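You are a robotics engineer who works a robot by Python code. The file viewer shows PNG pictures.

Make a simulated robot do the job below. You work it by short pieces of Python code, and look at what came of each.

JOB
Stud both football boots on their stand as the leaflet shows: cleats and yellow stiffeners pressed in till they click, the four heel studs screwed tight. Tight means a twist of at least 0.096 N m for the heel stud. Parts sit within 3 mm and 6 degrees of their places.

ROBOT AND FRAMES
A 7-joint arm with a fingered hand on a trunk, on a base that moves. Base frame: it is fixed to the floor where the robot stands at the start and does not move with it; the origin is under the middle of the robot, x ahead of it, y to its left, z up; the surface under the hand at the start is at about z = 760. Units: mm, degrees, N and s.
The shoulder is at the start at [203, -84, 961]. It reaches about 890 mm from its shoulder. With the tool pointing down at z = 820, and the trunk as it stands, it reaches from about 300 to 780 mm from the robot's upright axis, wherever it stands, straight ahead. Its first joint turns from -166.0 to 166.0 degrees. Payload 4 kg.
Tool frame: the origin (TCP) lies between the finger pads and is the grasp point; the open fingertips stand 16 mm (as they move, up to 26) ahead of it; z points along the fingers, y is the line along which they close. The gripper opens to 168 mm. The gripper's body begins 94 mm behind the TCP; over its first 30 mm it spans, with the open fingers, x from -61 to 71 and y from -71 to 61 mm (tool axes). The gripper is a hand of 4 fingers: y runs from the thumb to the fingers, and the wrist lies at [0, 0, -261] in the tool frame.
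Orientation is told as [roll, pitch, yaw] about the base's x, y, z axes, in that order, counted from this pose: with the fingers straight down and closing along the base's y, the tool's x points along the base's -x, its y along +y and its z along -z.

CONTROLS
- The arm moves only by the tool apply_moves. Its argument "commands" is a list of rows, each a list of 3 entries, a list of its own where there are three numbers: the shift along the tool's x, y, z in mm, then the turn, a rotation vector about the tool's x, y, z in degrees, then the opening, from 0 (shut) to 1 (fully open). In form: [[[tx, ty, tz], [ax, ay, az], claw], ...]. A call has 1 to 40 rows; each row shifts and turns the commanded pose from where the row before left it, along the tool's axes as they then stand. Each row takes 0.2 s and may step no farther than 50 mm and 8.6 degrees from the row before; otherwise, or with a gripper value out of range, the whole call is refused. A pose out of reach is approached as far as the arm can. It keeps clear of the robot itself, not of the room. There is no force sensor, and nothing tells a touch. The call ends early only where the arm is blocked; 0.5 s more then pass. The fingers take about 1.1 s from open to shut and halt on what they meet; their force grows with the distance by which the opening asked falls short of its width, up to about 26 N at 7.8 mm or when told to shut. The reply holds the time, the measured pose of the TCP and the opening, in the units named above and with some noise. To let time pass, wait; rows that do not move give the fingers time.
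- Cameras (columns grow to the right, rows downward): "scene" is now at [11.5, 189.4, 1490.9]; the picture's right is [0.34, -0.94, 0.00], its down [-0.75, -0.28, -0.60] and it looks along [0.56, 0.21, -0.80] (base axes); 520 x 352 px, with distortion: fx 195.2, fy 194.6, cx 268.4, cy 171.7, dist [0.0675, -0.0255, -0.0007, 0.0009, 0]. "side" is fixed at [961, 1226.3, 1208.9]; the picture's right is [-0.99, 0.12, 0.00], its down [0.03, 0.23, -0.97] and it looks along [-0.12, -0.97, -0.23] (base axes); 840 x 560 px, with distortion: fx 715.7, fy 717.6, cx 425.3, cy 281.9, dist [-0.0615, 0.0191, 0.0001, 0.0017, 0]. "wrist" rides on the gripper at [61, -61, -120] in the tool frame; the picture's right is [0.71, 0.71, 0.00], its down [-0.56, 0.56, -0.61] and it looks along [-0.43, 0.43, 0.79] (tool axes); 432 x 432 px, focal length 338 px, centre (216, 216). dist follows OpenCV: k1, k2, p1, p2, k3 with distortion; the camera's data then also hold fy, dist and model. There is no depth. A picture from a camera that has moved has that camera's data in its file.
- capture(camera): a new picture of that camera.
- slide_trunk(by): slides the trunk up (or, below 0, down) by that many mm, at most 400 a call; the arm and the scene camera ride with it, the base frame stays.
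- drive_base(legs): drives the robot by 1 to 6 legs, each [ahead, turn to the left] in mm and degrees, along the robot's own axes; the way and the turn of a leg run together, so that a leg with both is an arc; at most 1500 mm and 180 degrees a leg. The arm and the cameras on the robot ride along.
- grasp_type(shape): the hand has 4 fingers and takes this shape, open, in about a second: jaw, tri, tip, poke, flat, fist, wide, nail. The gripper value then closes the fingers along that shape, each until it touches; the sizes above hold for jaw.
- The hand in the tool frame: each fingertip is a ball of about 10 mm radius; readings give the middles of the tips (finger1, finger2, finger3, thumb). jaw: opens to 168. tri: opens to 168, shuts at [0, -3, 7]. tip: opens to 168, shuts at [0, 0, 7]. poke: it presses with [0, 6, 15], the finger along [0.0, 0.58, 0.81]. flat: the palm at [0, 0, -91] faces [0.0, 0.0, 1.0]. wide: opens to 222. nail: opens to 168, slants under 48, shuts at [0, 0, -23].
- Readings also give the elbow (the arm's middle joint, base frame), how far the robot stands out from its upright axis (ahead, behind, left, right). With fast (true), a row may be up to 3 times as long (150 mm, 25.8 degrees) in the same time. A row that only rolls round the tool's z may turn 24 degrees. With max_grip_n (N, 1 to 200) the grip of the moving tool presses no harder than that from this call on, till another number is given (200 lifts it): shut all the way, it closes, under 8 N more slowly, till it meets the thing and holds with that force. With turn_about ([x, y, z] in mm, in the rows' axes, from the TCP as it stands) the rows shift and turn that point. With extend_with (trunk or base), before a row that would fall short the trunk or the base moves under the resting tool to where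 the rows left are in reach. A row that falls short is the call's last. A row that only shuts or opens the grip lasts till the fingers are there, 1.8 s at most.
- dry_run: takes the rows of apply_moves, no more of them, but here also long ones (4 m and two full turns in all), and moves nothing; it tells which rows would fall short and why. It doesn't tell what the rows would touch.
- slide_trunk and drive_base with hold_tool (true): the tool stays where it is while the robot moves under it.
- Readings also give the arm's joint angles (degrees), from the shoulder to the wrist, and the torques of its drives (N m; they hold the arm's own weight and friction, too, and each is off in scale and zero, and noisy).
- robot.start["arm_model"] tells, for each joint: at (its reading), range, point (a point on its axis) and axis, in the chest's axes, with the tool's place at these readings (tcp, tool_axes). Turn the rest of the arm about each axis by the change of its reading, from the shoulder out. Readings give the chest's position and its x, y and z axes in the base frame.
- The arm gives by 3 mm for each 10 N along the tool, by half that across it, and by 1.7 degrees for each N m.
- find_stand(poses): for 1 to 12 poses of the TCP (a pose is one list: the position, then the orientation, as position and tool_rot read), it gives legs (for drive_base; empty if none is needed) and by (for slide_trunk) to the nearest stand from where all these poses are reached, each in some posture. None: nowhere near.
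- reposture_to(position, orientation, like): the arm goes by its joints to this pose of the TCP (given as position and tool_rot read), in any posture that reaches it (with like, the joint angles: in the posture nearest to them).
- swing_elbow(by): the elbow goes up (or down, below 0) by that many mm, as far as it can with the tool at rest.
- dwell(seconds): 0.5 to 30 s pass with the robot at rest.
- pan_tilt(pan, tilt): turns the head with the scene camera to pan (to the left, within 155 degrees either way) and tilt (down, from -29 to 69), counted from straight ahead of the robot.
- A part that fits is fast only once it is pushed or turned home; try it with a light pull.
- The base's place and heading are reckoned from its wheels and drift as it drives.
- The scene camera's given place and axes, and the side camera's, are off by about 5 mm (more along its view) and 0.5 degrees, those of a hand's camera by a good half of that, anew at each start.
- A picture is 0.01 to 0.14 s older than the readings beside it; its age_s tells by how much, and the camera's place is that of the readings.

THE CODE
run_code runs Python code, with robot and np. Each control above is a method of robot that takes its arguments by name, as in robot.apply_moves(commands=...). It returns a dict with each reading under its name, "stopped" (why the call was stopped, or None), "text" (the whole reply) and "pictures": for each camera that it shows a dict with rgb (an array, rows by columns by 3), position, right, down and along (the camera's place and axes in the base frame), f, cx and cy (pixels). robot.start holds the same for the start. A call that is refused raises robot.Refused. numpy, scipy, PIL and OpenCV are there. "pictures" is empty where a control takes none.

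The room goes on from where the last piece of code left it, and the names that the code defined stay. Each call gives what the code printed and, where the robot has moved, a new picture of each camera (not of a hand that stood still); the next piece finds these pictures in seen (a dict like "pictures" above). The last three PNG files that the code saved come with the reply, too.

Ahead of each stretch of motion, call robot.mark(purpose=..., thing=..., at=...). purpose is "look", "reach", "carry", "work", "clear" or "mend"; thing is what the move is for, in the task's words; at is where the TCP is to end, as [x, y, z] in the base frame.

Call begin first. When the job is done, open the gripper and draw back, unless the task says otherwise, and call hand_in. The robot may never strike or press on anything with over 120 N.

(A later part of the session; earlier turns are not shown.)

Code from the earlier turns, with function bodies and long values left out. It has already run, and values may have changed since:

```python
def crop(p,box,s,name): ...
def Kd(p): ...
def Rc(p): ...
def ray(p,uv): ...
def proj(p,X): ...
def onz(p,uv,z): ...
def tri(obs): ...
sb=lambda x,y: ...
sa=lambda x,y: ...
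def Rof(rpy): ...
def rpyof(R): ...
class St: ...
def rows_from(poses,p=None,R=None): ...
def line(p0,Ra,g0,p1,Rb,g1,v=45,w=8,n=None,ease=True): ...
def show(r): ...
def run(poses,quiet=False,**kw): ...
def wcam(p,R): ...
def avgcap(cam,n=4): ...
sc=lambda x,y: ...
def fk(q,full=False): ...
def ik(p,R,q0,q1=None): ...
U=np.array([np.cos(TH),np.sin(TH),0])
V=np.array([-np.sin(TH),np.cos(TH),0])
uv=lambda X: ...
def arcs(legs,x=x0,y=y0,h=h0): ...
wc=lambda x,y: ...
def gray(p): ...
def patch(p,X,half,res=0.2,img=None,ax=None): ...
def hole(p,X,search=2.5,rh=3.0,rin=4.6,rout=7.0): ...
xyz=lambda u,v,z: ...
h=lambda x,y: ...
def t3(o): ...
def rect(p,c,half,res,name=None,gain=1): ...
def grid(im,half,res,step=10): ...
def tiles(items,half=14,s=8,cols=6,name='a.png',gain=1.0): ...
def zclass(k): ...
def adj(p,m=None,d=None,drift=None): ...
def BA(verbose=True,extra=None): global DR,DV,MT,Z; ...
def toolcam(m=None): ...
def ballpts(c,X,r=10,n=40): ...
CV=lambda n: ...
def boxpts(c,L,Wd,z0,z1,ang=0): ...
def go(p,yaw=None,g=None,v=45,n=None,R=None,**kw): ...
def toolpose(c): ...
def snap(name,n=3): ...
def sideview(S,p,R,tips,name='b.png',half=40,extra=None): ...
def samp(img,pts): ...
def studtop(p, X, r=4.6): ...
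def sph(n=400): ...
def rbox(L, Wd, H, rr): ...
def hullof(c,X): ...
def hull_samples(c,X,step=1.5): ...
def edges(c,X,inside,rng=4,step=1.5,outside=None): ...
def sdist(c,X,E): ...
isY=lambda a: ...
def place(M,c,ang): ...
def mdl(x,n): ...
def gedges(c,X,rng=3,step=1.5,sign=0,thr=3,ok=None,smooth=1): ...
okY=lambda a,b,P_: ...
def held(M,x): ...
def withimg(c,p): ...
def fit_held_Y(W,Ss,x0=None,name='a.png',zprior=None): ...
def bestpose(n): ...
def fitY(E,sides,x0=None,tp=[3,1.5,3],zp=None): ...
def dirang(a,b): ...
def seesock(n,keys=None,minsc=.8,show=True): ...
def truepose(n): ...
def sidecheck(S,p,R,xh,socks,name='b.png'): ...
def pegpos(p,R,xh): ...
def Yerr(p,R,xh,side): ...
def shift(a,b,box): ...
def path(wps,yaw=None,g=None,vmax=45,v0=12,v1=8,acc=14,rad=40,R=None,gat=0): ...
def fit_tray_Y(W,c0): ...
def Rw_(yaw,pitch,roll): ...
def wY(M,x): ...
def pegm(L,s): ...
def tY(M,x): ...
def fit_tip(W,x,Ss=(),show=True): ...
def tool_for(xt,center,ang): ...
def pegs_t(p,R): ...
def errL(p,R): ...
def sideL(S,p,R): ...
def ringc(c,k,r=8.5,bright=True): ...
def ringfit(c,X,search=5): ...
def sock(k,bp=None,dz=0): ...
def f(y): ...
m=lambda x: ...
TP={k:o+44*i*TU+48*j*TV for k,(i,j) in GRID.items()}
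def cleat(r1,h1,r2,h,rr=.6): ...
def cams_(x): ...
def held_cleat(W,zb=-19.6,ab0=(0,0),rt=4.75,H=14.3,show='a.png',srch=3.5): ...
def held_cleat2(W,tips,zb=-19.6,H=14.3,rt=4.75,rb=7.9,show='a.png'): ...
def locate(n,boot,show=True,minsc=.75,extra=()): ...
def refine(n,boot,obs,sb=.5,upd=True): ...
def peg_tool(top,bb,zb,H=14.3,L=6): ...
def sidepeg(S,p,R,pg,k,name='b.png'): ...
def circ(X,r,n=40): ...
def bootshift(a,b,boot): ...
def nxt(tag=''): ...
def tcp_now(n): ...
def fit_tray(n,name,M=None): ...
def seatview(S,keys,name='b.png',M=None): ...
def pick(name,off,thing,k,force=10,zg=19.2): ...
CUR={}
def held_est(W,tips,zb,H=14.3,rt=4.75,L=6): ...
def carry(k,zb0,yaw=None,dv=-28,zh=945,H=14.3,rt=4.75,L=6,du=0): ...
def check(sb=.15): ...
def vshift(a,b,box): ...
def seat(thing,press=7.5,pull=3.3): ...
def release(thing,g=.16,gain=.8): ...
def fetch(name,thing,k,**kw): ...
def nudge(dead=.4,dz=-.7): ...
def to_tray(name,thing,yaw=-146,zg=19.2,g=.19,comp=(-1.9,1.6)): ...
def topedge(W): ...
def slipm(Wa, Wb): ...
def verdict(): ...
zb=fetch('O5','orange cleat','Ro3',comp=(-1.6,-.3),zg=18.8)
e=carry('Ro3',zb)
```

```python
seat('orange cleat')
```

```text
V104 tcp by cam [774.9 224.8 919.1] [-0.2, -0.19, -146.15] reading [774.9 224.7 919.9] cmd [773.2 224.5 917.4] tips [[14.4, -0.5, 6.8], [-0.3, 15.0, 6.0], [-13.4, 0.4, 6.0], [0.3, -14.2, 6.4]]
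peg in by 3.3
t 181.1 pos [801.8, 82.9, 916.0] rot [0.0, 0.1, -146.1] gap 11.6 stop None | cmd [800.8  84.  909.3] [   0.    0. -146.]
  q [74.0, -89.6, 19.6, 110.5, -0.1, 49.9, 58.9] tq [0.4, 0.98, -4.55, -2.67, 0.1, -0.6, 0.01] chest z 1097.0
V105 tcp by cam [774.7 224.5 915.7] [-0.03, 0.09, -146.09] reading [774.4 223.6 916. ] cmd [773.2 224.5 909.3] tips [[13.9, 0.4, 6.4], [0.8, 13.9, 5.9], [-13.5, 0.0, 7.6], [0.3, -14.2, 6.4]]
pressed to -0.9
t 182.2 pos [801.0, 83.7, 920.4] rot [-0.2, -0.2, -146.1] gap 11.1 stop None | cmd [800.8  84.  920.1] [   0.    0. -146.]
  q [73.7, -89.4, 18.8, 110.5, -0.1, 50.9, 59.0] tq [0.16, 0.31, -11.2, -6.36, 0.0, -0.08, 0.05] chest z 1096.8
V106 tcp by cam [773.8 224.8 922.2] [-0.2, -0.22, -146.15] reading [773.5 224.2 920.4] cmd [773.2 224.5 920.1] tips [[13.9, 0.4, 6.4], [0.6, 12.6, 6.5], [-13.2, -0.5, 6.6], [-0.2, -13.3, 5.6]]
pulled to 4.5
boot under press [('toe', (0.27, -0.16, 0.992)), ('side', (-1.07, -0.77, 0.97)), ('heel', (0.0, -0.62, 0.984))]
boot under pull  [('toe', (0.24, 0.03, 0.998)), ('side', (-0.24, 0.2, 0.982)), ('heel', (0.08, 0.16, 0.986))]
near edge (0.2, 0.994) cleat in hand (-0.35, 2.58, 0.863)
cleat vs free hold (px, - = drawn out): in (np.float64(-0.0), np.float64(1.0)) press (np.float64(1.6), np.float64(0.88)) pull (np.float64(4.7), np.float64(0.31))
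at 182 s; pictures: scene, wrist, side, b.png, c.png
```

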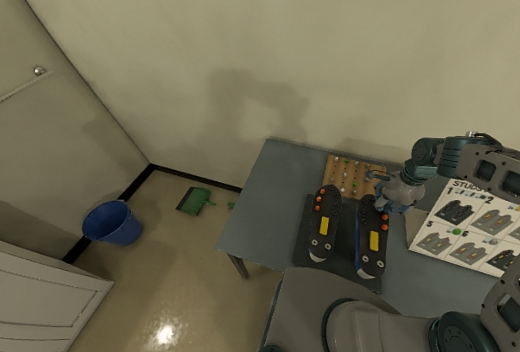

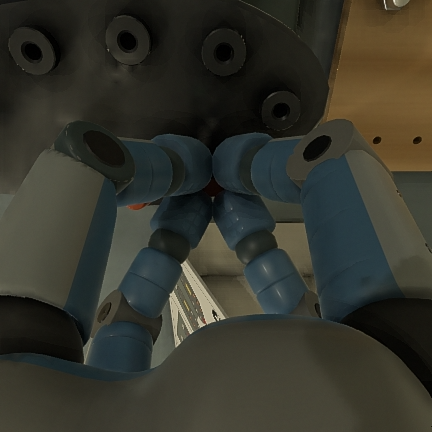

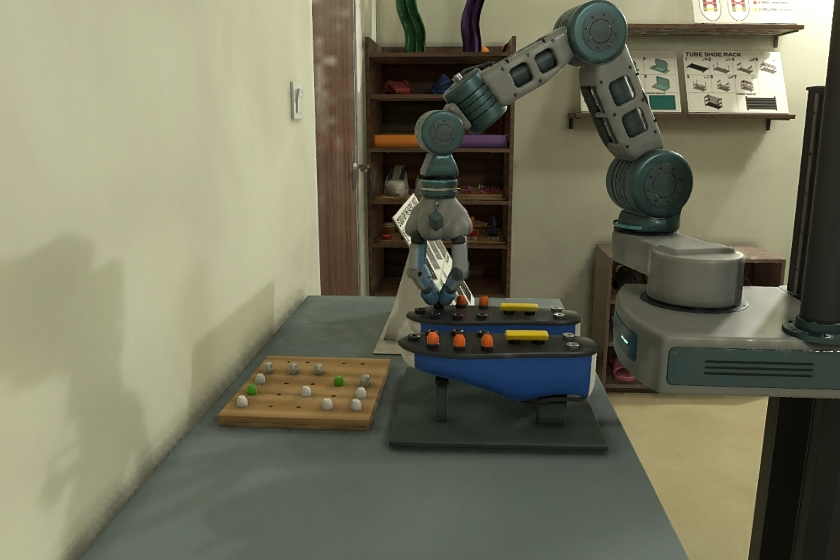

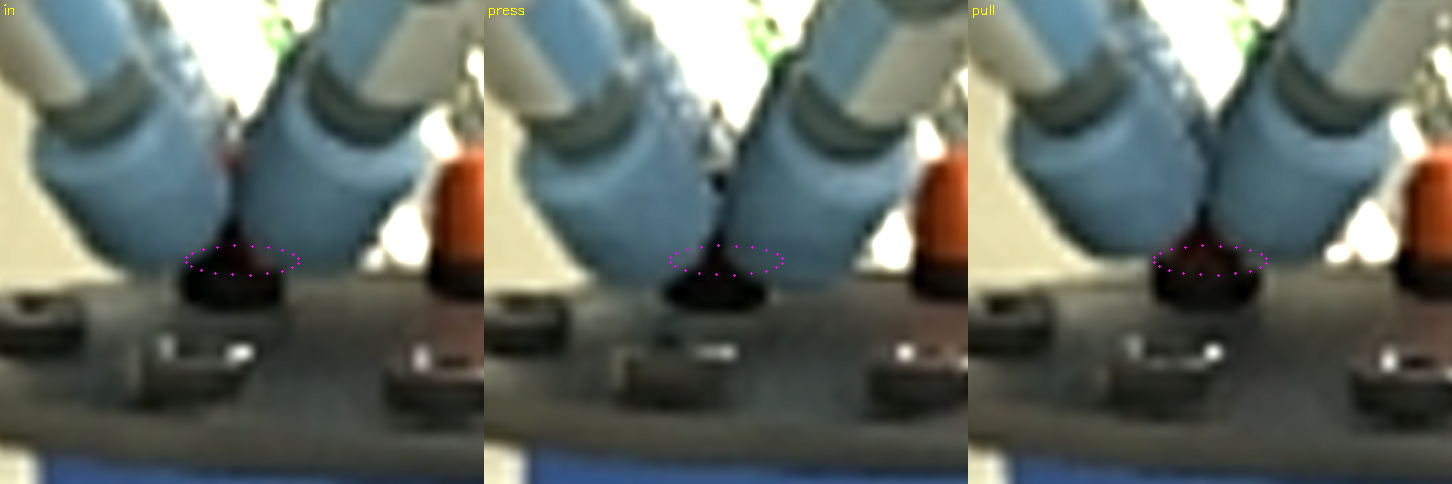

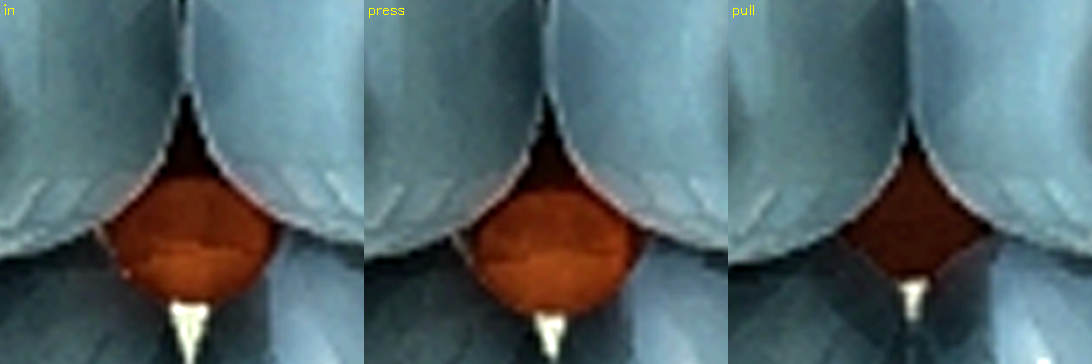

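```python
print({k:uv(v).round(0).tolist() for k,v in TP.items()})
release('orange cleat'); zb=fetch('W5','white cleat','Li1',comp=(-1.6,.4),zg=18.8)
```

```text
{'W3': [895.0, 380.0, 777.0], 'W2': [938.0, 379.0, 777.0], 'O2': [982.0, 379.0, 777.0], 'O1': [1026.0, 378.0, 777.0], 'W1': [1070.0, 377.0, 777.0], 'W5': [894.0, 332.0, 777.0], 'O4': [938.0, 331.0, 777.0], 'W4': [982.0, 331.0, 777.0], 'O3': [1026.0, 330.0, 777.0], 'G1': [1070.0, 329.0, 777.0], 'H1': [893.0, 284.0, 777.0], 'G2': [937.0, 283.0, 777.0], 'O6': [981.0, 283.0, 777.0], 'O5': [1025.0, 282.0, 777.0], 'W6': [1069.0, 281.0, 777.0], 'H4': [980.0, 235.0, 777.0], 'H3': [1024.0, 234.0, 777.0], 'H2': [1068.0, 233.0, 777.0]}
socket off home [-1.3 -2.7]
t 186.9 pos [939.0, 168.7, 795.9] rot [-0.2, -0.2, -146.1] gap 31.4 stop None | cmd [936.9 169.3 795.5] [   0.    0. -146.]
  q [53.0, -77.2, 50.9, 85.4, -0.1, 43.9, 67.6] tq [0.49, -0.1, -16.02, -5.28, 0.05, -0.08, 0.02] chest z 1102.1
V107 tcp by cam [893.8 331.9 796.5] [-0.14, -0.19, -146.2] reading [894.3 332.3 795.9] cmd [892.1 332.6 795.5] tips [[25.9, -0.3, 6.7], [0.1, 25.1, 6.6], [-24.5, -0.4, 7.1], [-0.8, -24.8, 7.9]]
part - tcp [ -0.3   0.1 -19.5]
seen part - tcp [ -0.3   0.3 -19.5] 119
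L [('toe', (-0.91, 0.42, 0.938)), ('side', (-0.26, 0.51, 0.989)), ('heel', (-0.52, -0.12, 0.988))]
R [('toe', (-0.48, -0.61, 0.946)), ('side', (-1.03, -0.72, 0.928)), ('heel', (-1.01, 0.53, 0.951))]
V108 tcp by cam [893.8 331.9 796.5] [-0.14, -0.19, -146.2] reading [894.3 332.3 795.9] cmd [892.1 332.6 795.5] tips [[25.9, -0.3, 6.7], [0.1, 25.1, 6.6], [-24.5, -0.4, 7.1], [-0.8, -24.8, 7.9]]
seen part - tcp [ -0.3   0.3 -19.5] 119
V109 tcp by cam [894.  333.3 796.5] [-0.23, -0.14, -146.04] reading [892.6 332.9 796.9] cmd [892.1 332.6 795.5] tips [[12.8, 0.6, 6.0], [0.3, 14.8, 7.0], [-13.9, -0.1, 6.6], [0.2, -12.7, 7.8]]
V110 tcp by cam [893.9 334.1 799.3] [-0.28, -0.23, -146.08] reading [892.9 335.  799.7] cmd [892.1 332.6 799.5] tips [[12.8, 0.6, 6.0], [0.3, 14.8, 7.0], [-12.5, 0.0, 5.8], [0.2, -12.7, 7.8]]
zb -19.76 slip px (0.24, -0.49, 0.958)
at 190 s; pictures: scene, wrist, side, b.png, a.png, c.png
```

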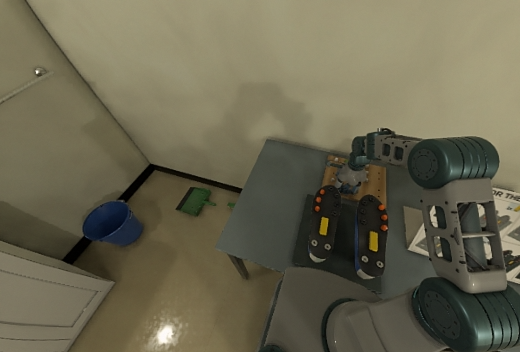

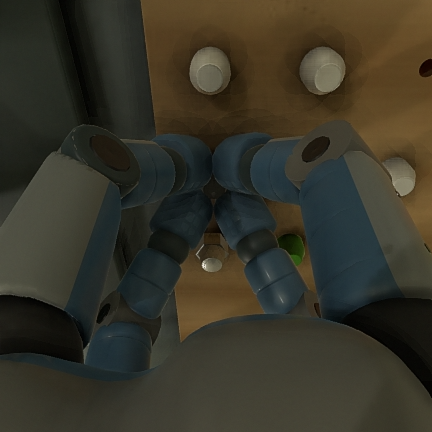

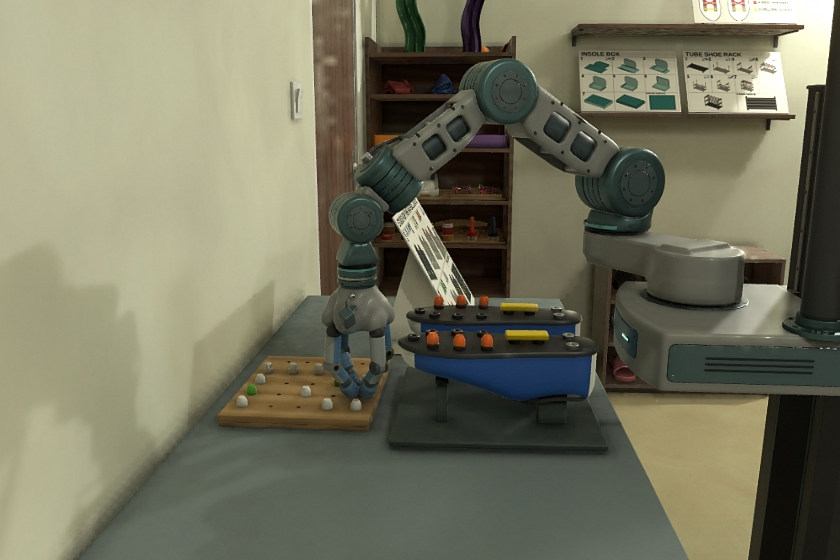

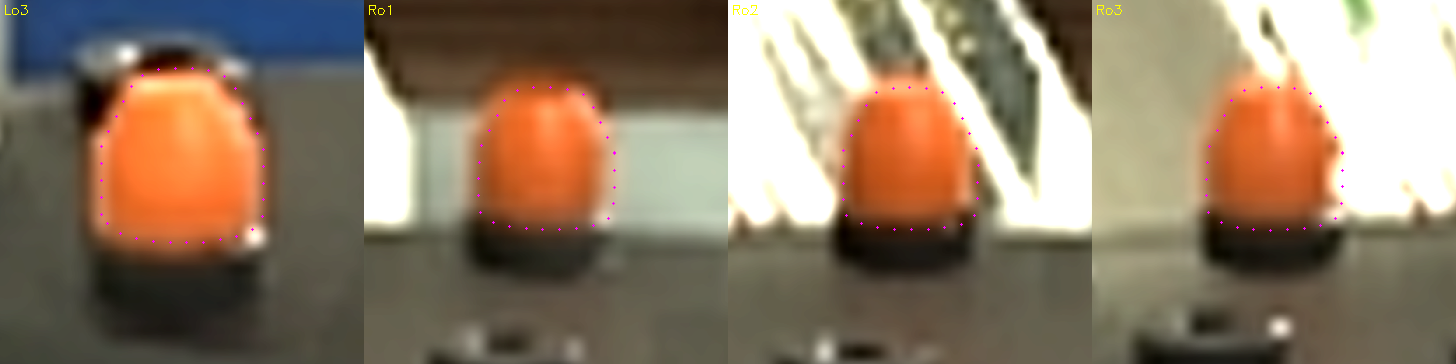

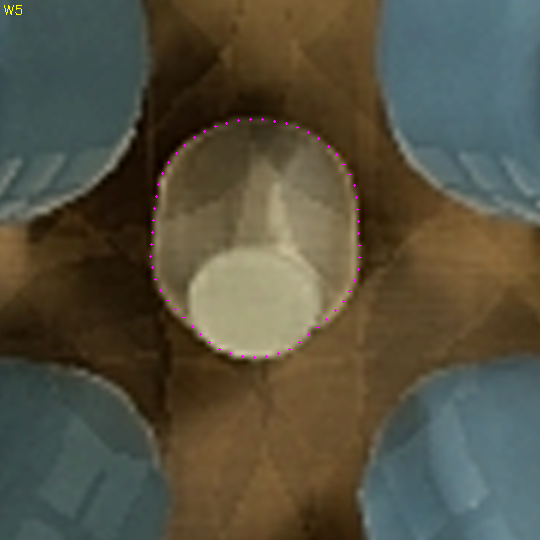

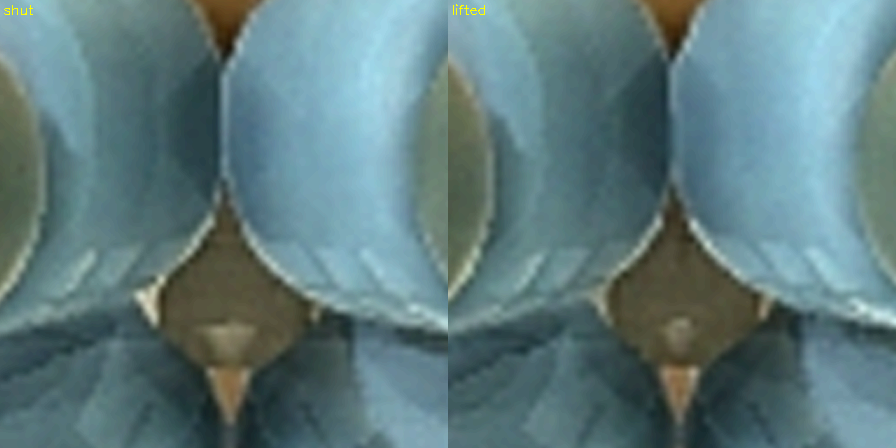

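```python
e=carry('Li1',zb)
print(e)
```

```text
t 192.7 pos [753.5, 213.0, 946.4] rot [-0.1, -0.1, -146.1] gap 6.8 stop None | cmd [754.4 214.5 945. ] [   0.    0. -146.]
  q [65.5, -104.8, 8.6, 118.5, -0.1, 53.0, 82.7] tq [0.3, 0.62, -8.94, -6.33, -0.11, 0.06, 0.07] chest z 1097.2
V111 tcp by cam [704.7 343.1 946.6] [-0.01, -0.12, -146.2] reading [703.9 343.1 946.4] cmd [704.5 344.7 945. ] tips [[12.8, 0.6, 6.0], [0.3, 14.8, 7.0], [-13.0, -0.3, 7.5], [0.2, -12.7, 7.8]]
   Li1 0.92 [213.1  88.2] off [1.16, 0.67]
   Li2 0.92 [289.6  95. ] off [1.52, 1.12]
   Li3 0.88 [366.2  85.4] off [1.52, 1.28]
 true tcp [704.  342.7 946.3] boot [0.31, 0.25, 0.0, 0.3, 0.0, -0.05]
fingers [0.67, -0.81] top 1.27 0.29 base b 2.19
peg err [ -0.6 -30.4  22.5]
t 194.1 pos [760.8, 242.4, 927.2] rot [-0.1, -0.2, -146.1] gap 7.6 stop None | cmd [759.8 243.  926.6] [   0.    0. -146.]
  q [61.9, -105.5, 12.8, 117.4, -0.2, 49.9, 87.0] tq [0.68, 0.25, -9.89, -5.66, -0.14, -0.08, 0.01] chest z 1097.2
V112 tcp by cam [707.1 373.1 926.5] [-0.16, -0.21, -146.03] reading [705.9 373.3 927.2] cmd [704.8 373.7 926.6] tips [[12.8, 0.6, 6.0], [0.0, 15.0, 6.4], [-12.5, -0.4, 5.7], [0.2, -12.7, 7.8]]
 true tcp [706.5 373.2 926.8] boot [0.31, 0.25, 0.0, 0.3, 0.0, -0.05]
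peg err [1.9 0.  3.1]
[ 1.9 -0.3  3.1]
at 194 s; pictures: scene, wrist, side, a.png, b.png
```

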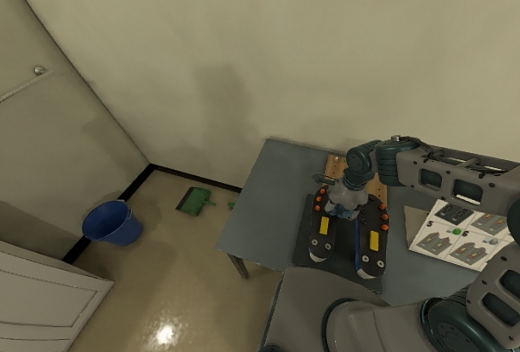

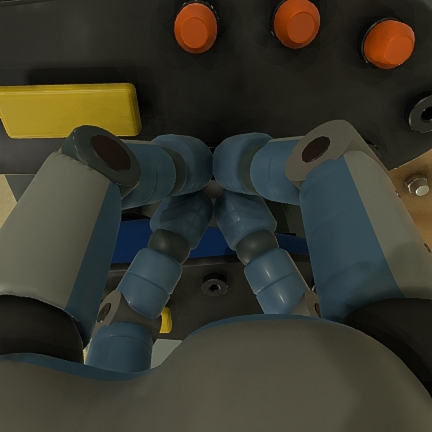

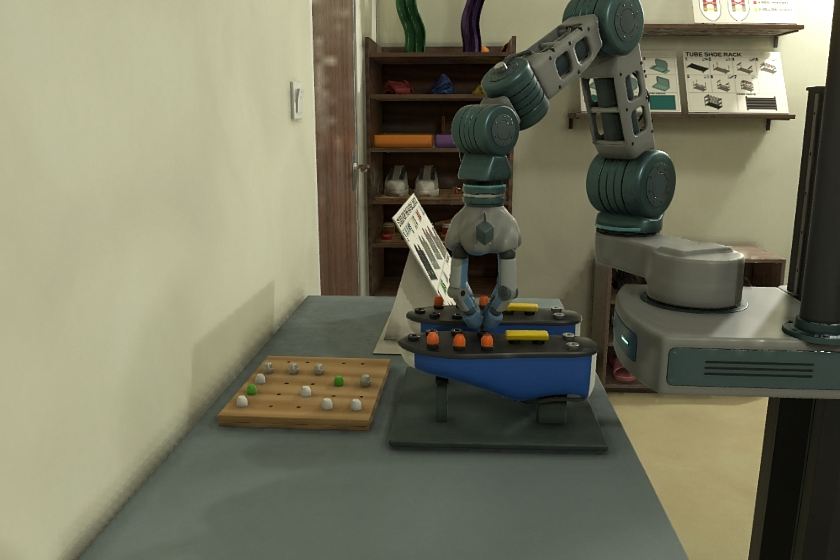

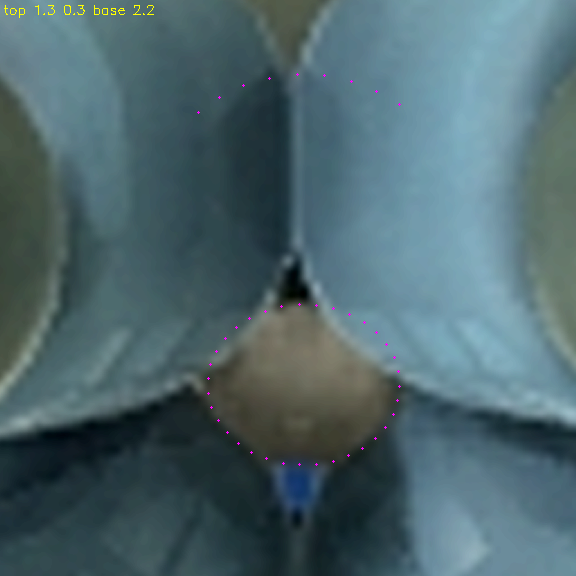

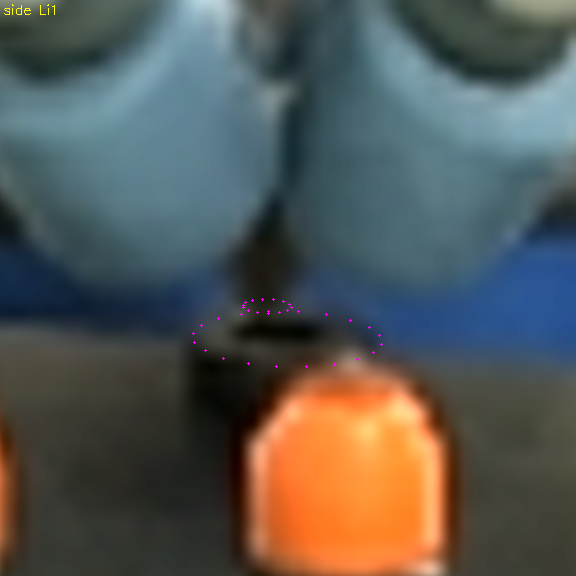

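```python
CUR['e']=1.5*U-.2*V+[0,0,3.1]
seat('white cleat')
```

```text
V113 tcp by cam [706.4 374.2 920.4] [-0.13, -0.18, -146.11] reading [705.1 374.6 919.9] cmd [703.7 373.9 918.3] tips [[12.8, 0.6, 6.0], [0.0, 15.0, 6.4], [-12.5, -0.4, 5.7], [0.2, -12.7, 7.8]]
peg in by 3.6
t 196.2 pos [759.3, 243.6, 917.6] rot [-0.1, 0.1, -146.1] gap 8.3 stop None | cmd [758.8 243.4 910.2] [   0.    0. -146.]
  q [61.8, -105.6, 13.9, 118.2, -0.2, 48.0, 87.3] tq [-1.13, 0.0, -4.34, -3.28, -0.25, -1.08, 0.09] chest z 1097.3
V114 tcp by cam [706.5 373.2 918.9] [-0.05, -0.13, -146.13] reading [704.2 374.2 917.6] cmd [703.7 373.9 910.2] tips [[13.0, -0.4, 5.1], [0.0, 15.0, 6.4], [-12.5, -0.4, 5.7], [-0.4, -11.8, 7.0]]
pressed to 0.5
t 197.1 pos [759.9, 242.8, 920.9] rot [0.0, -0.2, -146.1] gap 7.6 stop None | cmd [758.8 243.4 921. ] [   0.    0. -146.]
  q [61.7, -105.4, 13.2, 118.3, -0.2, 48.7, 87.1] tq [0.85, 0.78, -10.13, -6.01, 0.11, -0.05, 0.01] chest z 1098.2
V115 tcp by cam [705.4 373.6 921.2] [-0.07, -0.06, -146.17] reading [704.9 373.5 920.9] cmd [703.7 373.9 921. ] tips [[13.0, -0.4, 5.1], [-0.9, 13.9, 7.2], [-12.5, -0.4, 5.7], [0.1, -13.2, 7.4]]
pulled to 3.3
boot under press [('toe', (0.31, -0.51, 0.985)), ('side', (0.2, -0.54, 0.997)), ('heel', (0.08, -0.37, 0.993))]
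boot under pull  [('toe', (0.02, -0.82, 0.991)), ('side', (0.22, -0.56, 0.996)), ('heel', (-0.2, -0.08, 0.996))]
near edge (-0.8, 0.996) cleat in hand (-1.02, -1.57, 0.79)
cleat vs free hold (px, - = drawn out): in (np.float64(0.4), np.float64(0.92)) press (np.float64(3.1), np.float64(0.96)) pull (np.float64(-1.4), np.float64(0.73))
at 197 s; pictures: scene, wrist, side, b.png, c.png
```

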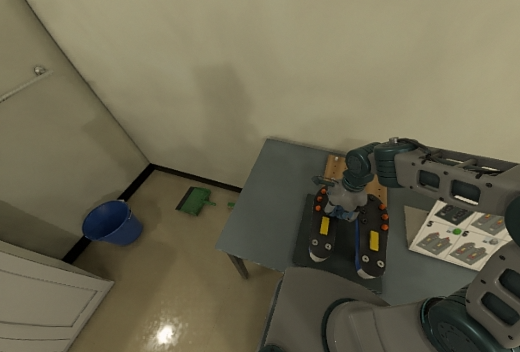

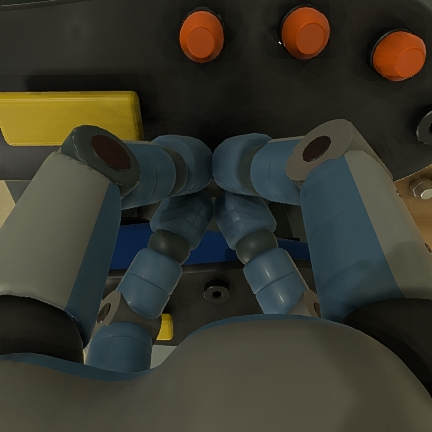

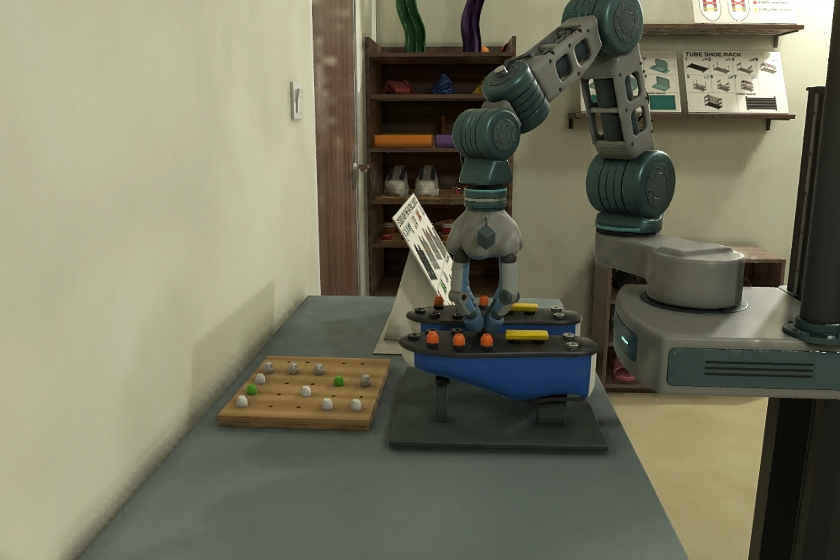

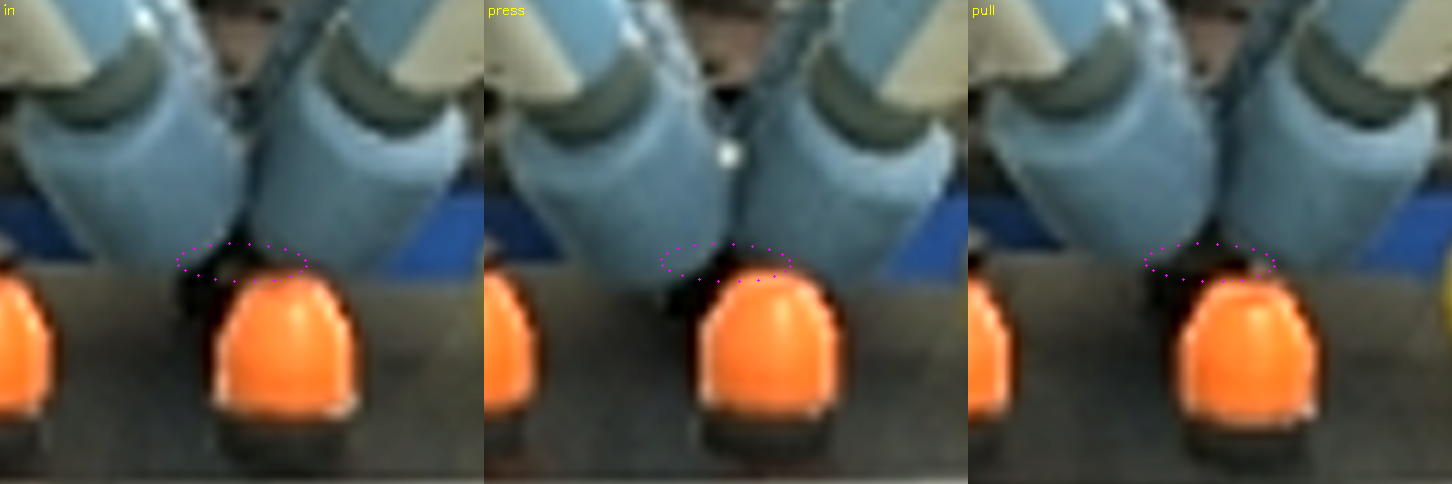

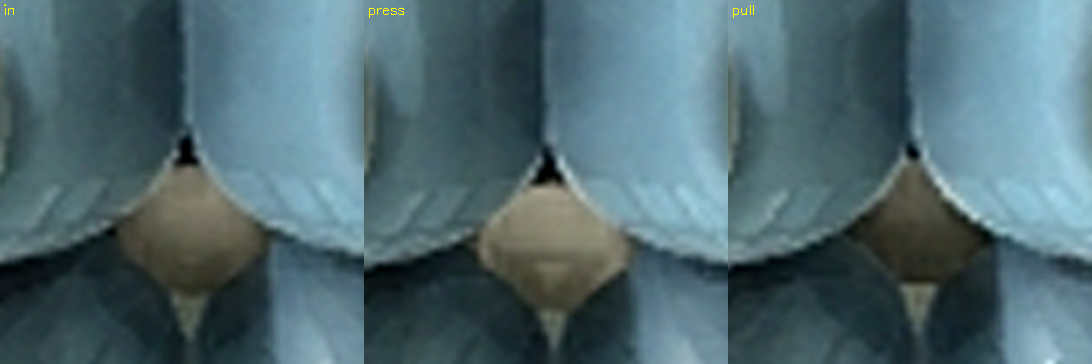

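```python
release('white cleat'); zb=fetch('W3','white cleat','Li2',comp=(-1.6,.4),zg=18.4)
```

```text
socket off home [1.1 0.7]
t 202.4 pos [947.7, 217.0, 794.9] rot [0.0, -0.1, -146.1] gap 32.1 stop None | cmd [946.2 216.4 795.1] [   0.    0. -146.]
  q [49.4, -79.1, 52.5, 81.9, -0.1, 45.7, 73.0] tq [0.72, 0.01, -15.26, -4.73, 0.01, 0.15, 0.02] chest z 1101.3
V116 tcp by cam [893.7 382.  794.5] [-0.11, -0.08, -146.1] reading [894.3 381.4 794.9] cmd [892.9 380.6 795.1] tips [[25.0, 0.3, 7.3], [0.0, 25.3, 7.4], [-24.8, 0.4, 7.2], [0.2, -24.8, 7.4]]
part - tcp [  0.5  -1.5 -18. ]
seen part - tcp [  0.7  -0.6 -18. ] 119
L [('toe', (-0.71, -0.26, 0.926)), ('side', (-0.13, -0.28, 0.993)), ('heel', (-0.38, -0.17, 0.993))]
R [('toe', (-0.54, -0.74, 0.973)), ('side', None), ('heel', (-1.01, 0.71, 0.952))]
V117 tcp by cam [893.7 382.  794.5] [-0.11, -0.08, -146.1] reading [894.3 381.4 794.9] cmd [892.9 380.6 795.1] tips [[25.0, 0.3, 7.3], [0.0, 25.3, 7.4], [-24.8, 0.4, 7.2], [0.2, -24.8, 7.4]]
seen part - tcp [  0.7  -0.6 -18. ] 119
V118 tcp by cam [892.8 380.1 795.9] [-0.13, -0.26, -146.13] reading [893.5 381.8 796.2] cmd [892.9 380.6 795.1] tips [[14.7, 0.4, 7.3], [0.2, 14.7, 7.2], [-14.2, 0.4, 6.2], [0.1, -13.5, 6.2]]
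V119 tcp by cam [895.3 381.3 798.4] [-0.23, -0.11, -146.15] reading [894.2 380.9 798.6] cmd [892.9 380.6 799.1] tips [[14.7, 0.4, 7.3], [0.2, 14.7, 7.2], [-14.2, 0.4, 6.2], [0.1, -13.5, 6.2]]
zb -18.7 slip px (-0.23, -0.6, 0.962)
at 205 s; pictures: scene, wrist, side, b.png, a.png, c.png
```

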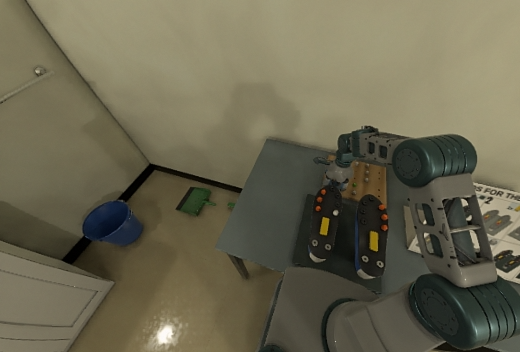

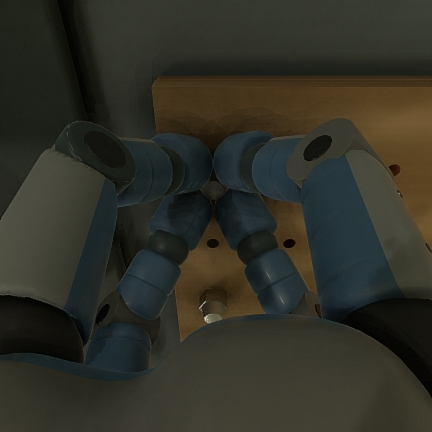

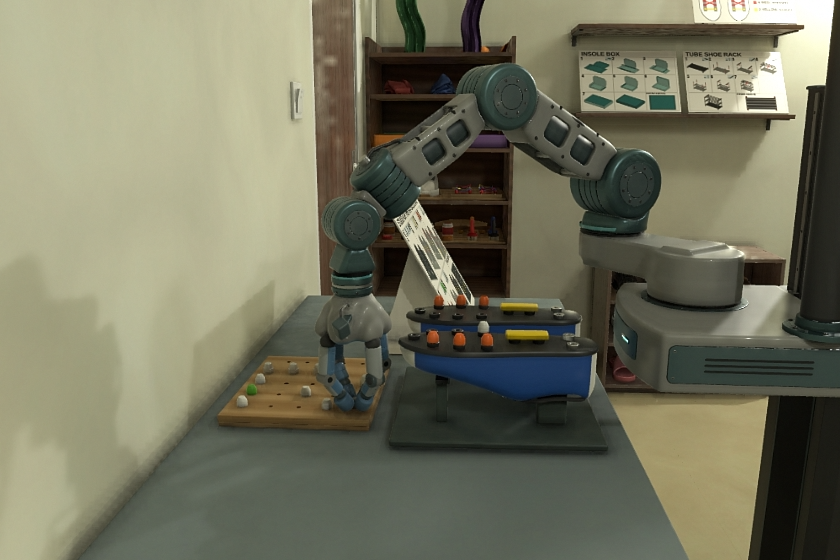

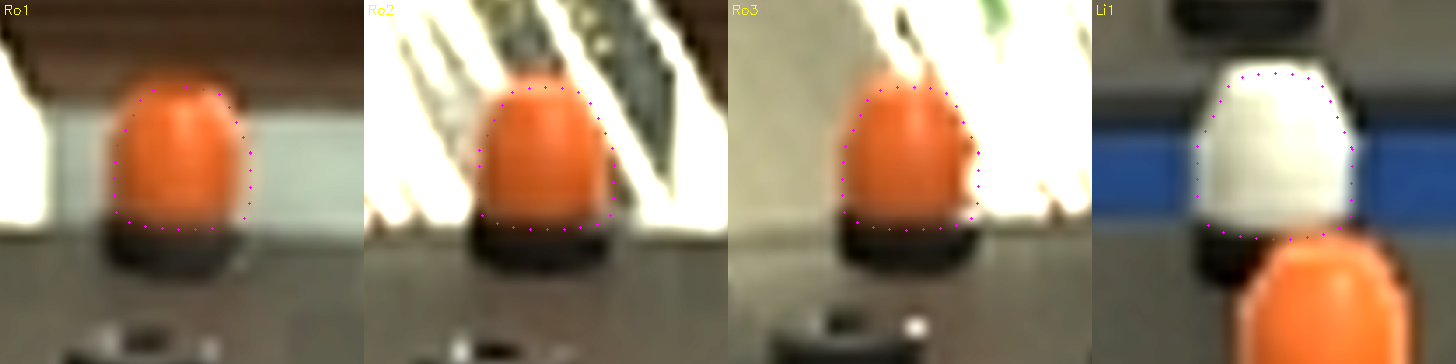

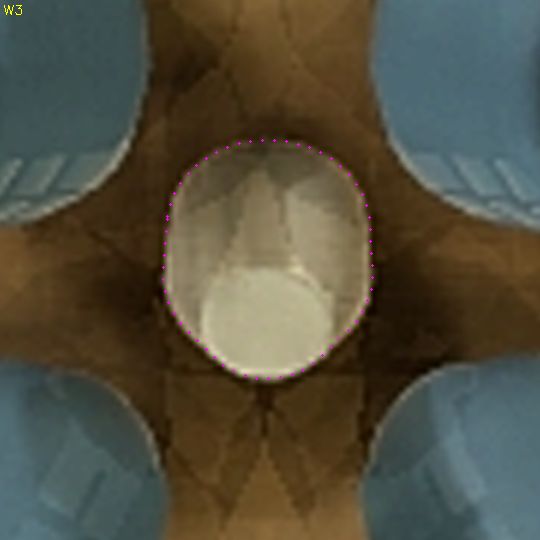

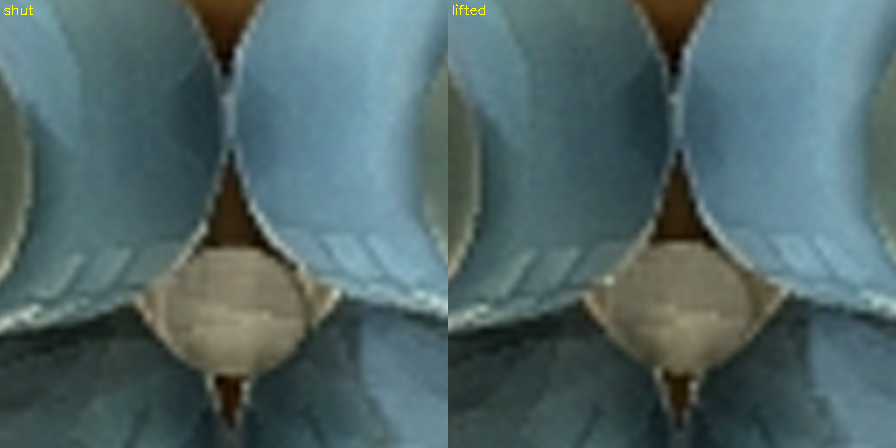

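```python
e=carry('Li2',zb)
print(e)
```

```text
t 207.7 pos [791.4, 201.8, 944.9] rot [0.0, -0.1, -146.1] gap 10.2 stop None | cmd [791.3 203.9 945. ] [   0.    0. -146.]
  q [65.9, -100.8, 15.0, 111.0, -0.1, 54.1, 78.3] tq [-0.09, 0.7, -10.14, -6.42, -0.11, 0.08, 0.05] chest z 1102.1
V120 tcp by cam [743.9 339.  944.3] [-0.09, -0.09, -146.13] reading [743.2 338.8 944.9] cmd [742.7 340.8 945. ] tips [[14.8, 0.1, 6.1], [-0.6, 15.2, 6.3], [-14.2, 0.4, 6.2], [0.1, -13.5, 6.2]]
   Lg 0.87 [348.1  31.3] off [0.11, -2.13]
   Li2 0.9 [209.1  94.1] off [0.19, -1.5]
   Li3 0.9 [285.   85.3] off [-0.03, -1.92]
 true tcp [743.6 339.5 944.7] boot [0.14, -0.79, 0.0, -0.27, 0.0, -0.01]
fingers [0.81, -0.39] top 0.41 0.61 base b 1.16
peg err [  1.2 -27.7  22. ]
t 208.9 pos [796.2, 229.0, 926.3] rot [0.0, -0.2, -146.1] gap 10.2 stop None | cmd [795.3 230.2 926.4] [   0.    0. -146.]
  q [62.8, -101.6, 18.3, 110.5, -0.2, 51.5, 82.1] tq [0.65, 0.57, -11.11, -5.74, -0.12, -0.08, 0.0] chest z 1102.1
V121 tcp by cam [743.6 366.  926.8] [-0.12, -0.2, -146.11] reading [743.1 366.4 926.3] cmd [742.  367.4 926.4] tips [[13.8, 0.5, 6.2], [-0.6, 15.2, 6.3], [-14.2, 0.4, 6.2], [0.1, -13.5, 6.2]]
   Lg 0.81 [347.9 106. ] off [0.36, -0.47]
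 true tcp [743.4 366.3 926.5] boot [0.14, -0.81, 0.0, -0.28, 0.0, -0.01]
peg err [ 0.9 -0.8  3.8]
[ 0.7 -1.   3.8]
at 209 s; pictures: scene, wrist, side, a.png, b.png
```

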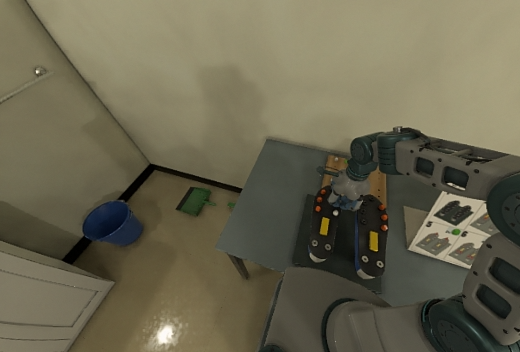

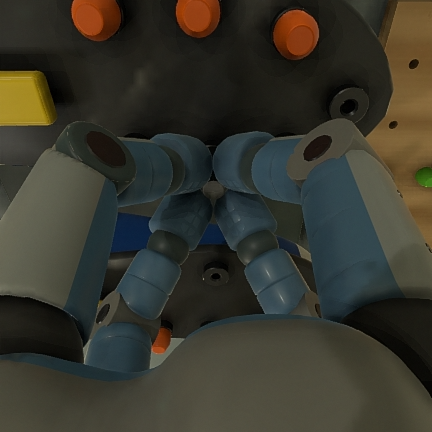

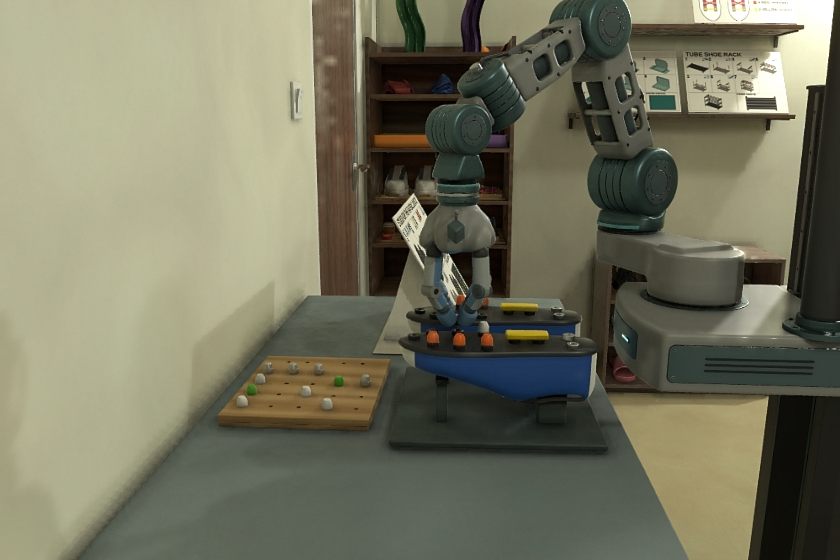

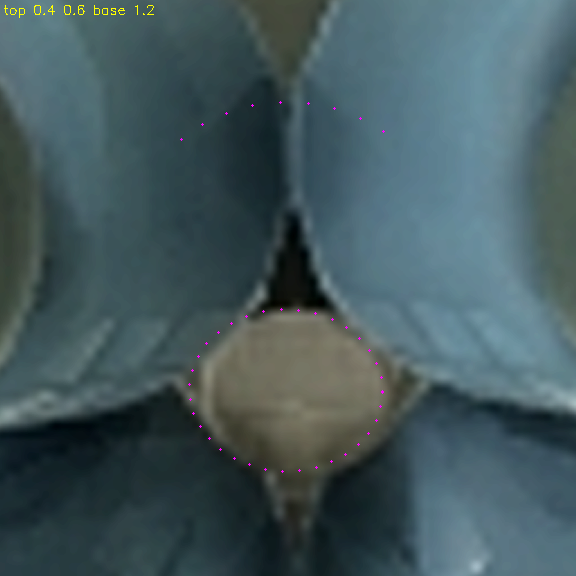

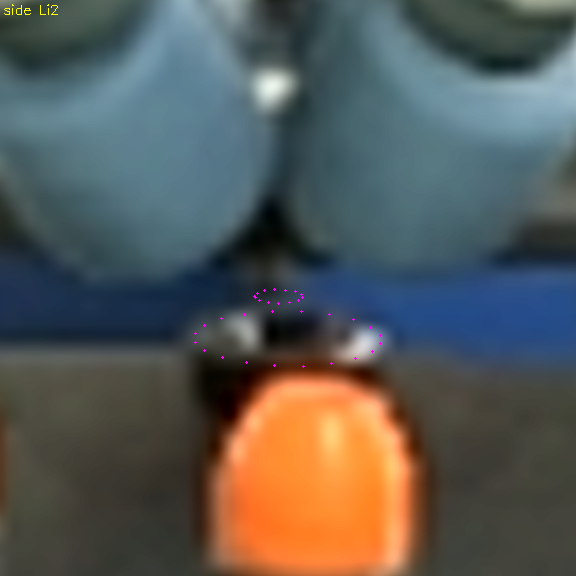

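```python
CUR['e']=1.3*U-1.0*V+[0,0,3.8]
seat('white cleat')
```

```text
V122 tcp by cam [743.5 367.2 918.4] [-0.17, -0.14, -146.17] reading [743.1 367.6 918.6] cmd [741.  368.2 917.3] tips [[13.8, 0.5, 6.2], [0.2, 14.1, 6.1], [-14.2, 0.4, 6.2], [0.1, -13.5, 6.2]]
peg in by 4.2
t 210.8 pos [794.3, 230.9, 915.6] rot [-0.1, 0.1, -146.3] gap 10.9 stop None | cmd [794.5 231.1 909.2] [   0.    0. -146.]
  q [64.1, -102.9, 19.9, 110.1, -0.2, 50.0, 82.3] tq [-0.47, 0.12, -5.12, -2.76, -0.15, -0.88, 0.04] chest z 1099.6
V123 tcp by cam [742.4 366.9 916.7] [-0.12, 0.03, -146.15] reading [740.9 367.9 915.6] cmd [741.  368.2 909.2] tips [[13.8, 0.5, 6.2], [0.2, 14.1, 6.1], [-14.2, 0.4, 6.2], [0.4, -13.2, 5.7]]
pressed to -0.5
t 211.7 pos [795.1, 230.7, 920.7] rot [-0.1, -0.2, -146.2] gap 10.3 stop None | cmd [794.5 231.1 920. ] [   0.    0. -146.]
  q [63.8, -102.7, 19.2, 110.0, -0.2, 50.9, 82.3] tq [-0.13, 0.37, -11.55, -6.35, 0.07, 0.12, 0.04] chest z 1098.7
V124 tcp by cam [742.9 366.7 920.3] [-0.15, -0.23, -146.02] reading [741.7 367.9 920.7] cmd [741.  368.2 920. ] tips [[12.6, 0.3, 5.8], [0.2, 14.1, 6.1], [-14.2, 0.4, 6.2], [0.4, -13.2, 5.7]]
pulled to 3.8
boot under press [('toe', (0.27, -0.07, 0.994)), ('side', (0.11, -0.28, 0.999)), ('heel', (0.1, -0.49, 0.993))]
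boot under pull  [('toe', (-0.04, -0.2, 0.997)), ('side', (0.04, -0.09, 0.999)), ('heel', (-0.06, 0.04, 0.999))]
near edge (0.05, 0.996) cleat in hand (-3.46, -4.51, 0.674)
cleat vs free hold (px, - = drawn out): in (np.float64(0.3), np.float64(1.0)) press (np.float64(2.2), np.float64(0.99)) pull (np.float64(-1.4), np.float64(0.95))
at 212 s; pictures: scene, wrist, side, b.png, c.png
```

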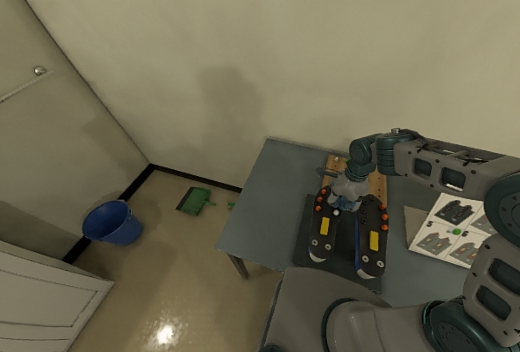

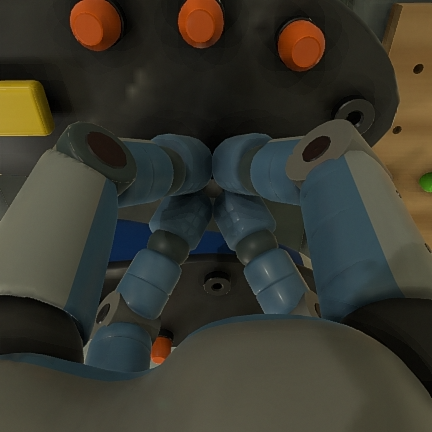

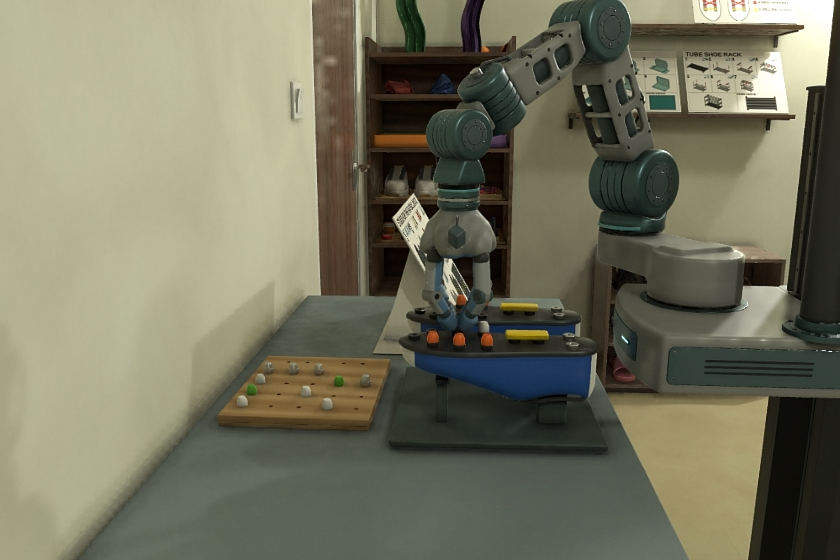

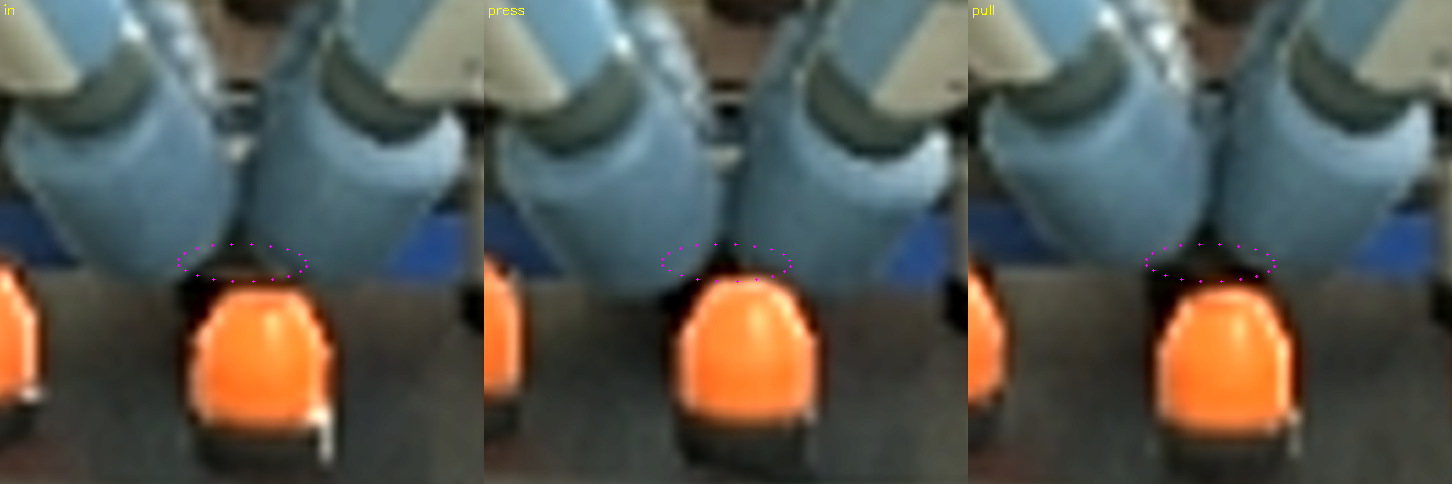

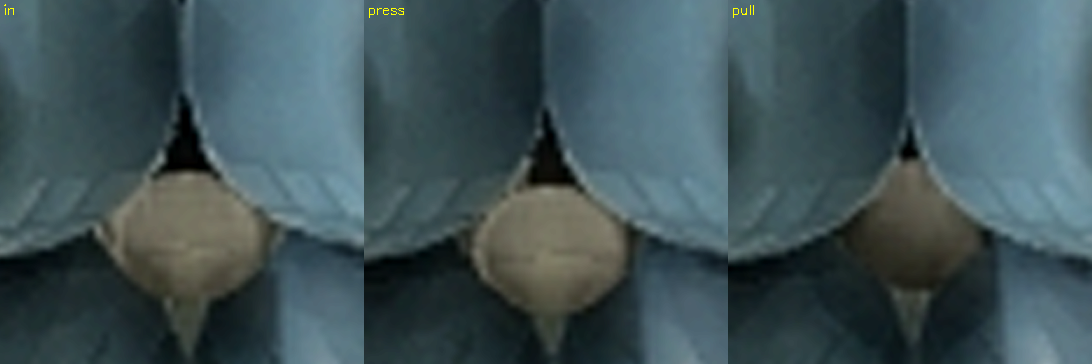

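```python
release('white cleat'); zb=fetch('W2','white cleat','Li3',comp=(-1.5,.2),zg=18.4)
```

```text
socket off home [-0.2 -0.9]
t 216.6 pos [989.7, 206.4, 795.4] rot [-0.1, -0.1, -146.2] gap 30.4 stop None | cmd [989.4 207.7 795.1] [   0.    0. -146.]
  q [42.3, -68.7, 56.0, 74.3, -0.2, 49.9, 69.7] tq [0.78, -0.1, -15.6, -4.82, -0.05, 0.17, 0.05] chest z 1097.5
V125 tcp by cam [938.9 379.7 796.3] [-0.16, -0.03, -146.1] reading [937.5 378.4 795.4] cmd [937.  379.6 795.1] tips [[24.9, 0.3, 6.3], [-0.1, 25.1, 7.0], [-24.9, 0.8, 7.2], [-0.2, -25.7, 6.8]]
part - tcp [  0.3   0.4 -19.1]
seen part - tcp [ -0.    0.8 -19.1] 119
L [('toe', (0.01, 0.2, 0.95)), ('side', (-0.13, -0.08, 0.994)), ('heel', (0.29, -0.08, 0.994))]
R [('toe', (-0.6, -0.73, 0.972)), ('side', (0.64, -7.84, 0.306)), ('heel', (-1.13, 0.95, 0.893))]
V126 tcp by cam [938.9 379.7 796.3] [-0.16, -0.03, -146.1] reading [937.5 378.4 795.4] cmd [937.  379.6 795.1] tips [[24.9, 0.3, 6.3], [-0.1, 25.1, 7.0], [-24.9, 0.8, 7.2], [-0.2, -25.7, 6.8]]
seen part - tcp [ -0.    0.8 -19.1] 119
V127 tcp by cam [937.  380.1 796.5] [-0.22, -0.19, -146.0] reading [937.4 380.6 796.1] cmd [937.  379.6 795.1] tips [[16.0, 0.2, 7.5], [0.2, 24.5, 6.8], [-14.4, 0.2, 8.5], [0.1, -14.2, 7.0]]
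V128 tcp by cam [938.8 380.1 799.2] [-0.23, -0.25, -146.13] reading [938.  379.  799.4] cmd [937.  379.6 799.1] tips [[11.6, 0.3, 5.4], [-0.2, 16.9, 4.6], [-12.0, 0.6, 5.7], [-0.1, -10.3, 5.9]]
zb -19.37 slip px (-1.57, -7.66, 0.437)
at 219 s; pictures: scene, wrist, side, b.png, a.png, c.png
```

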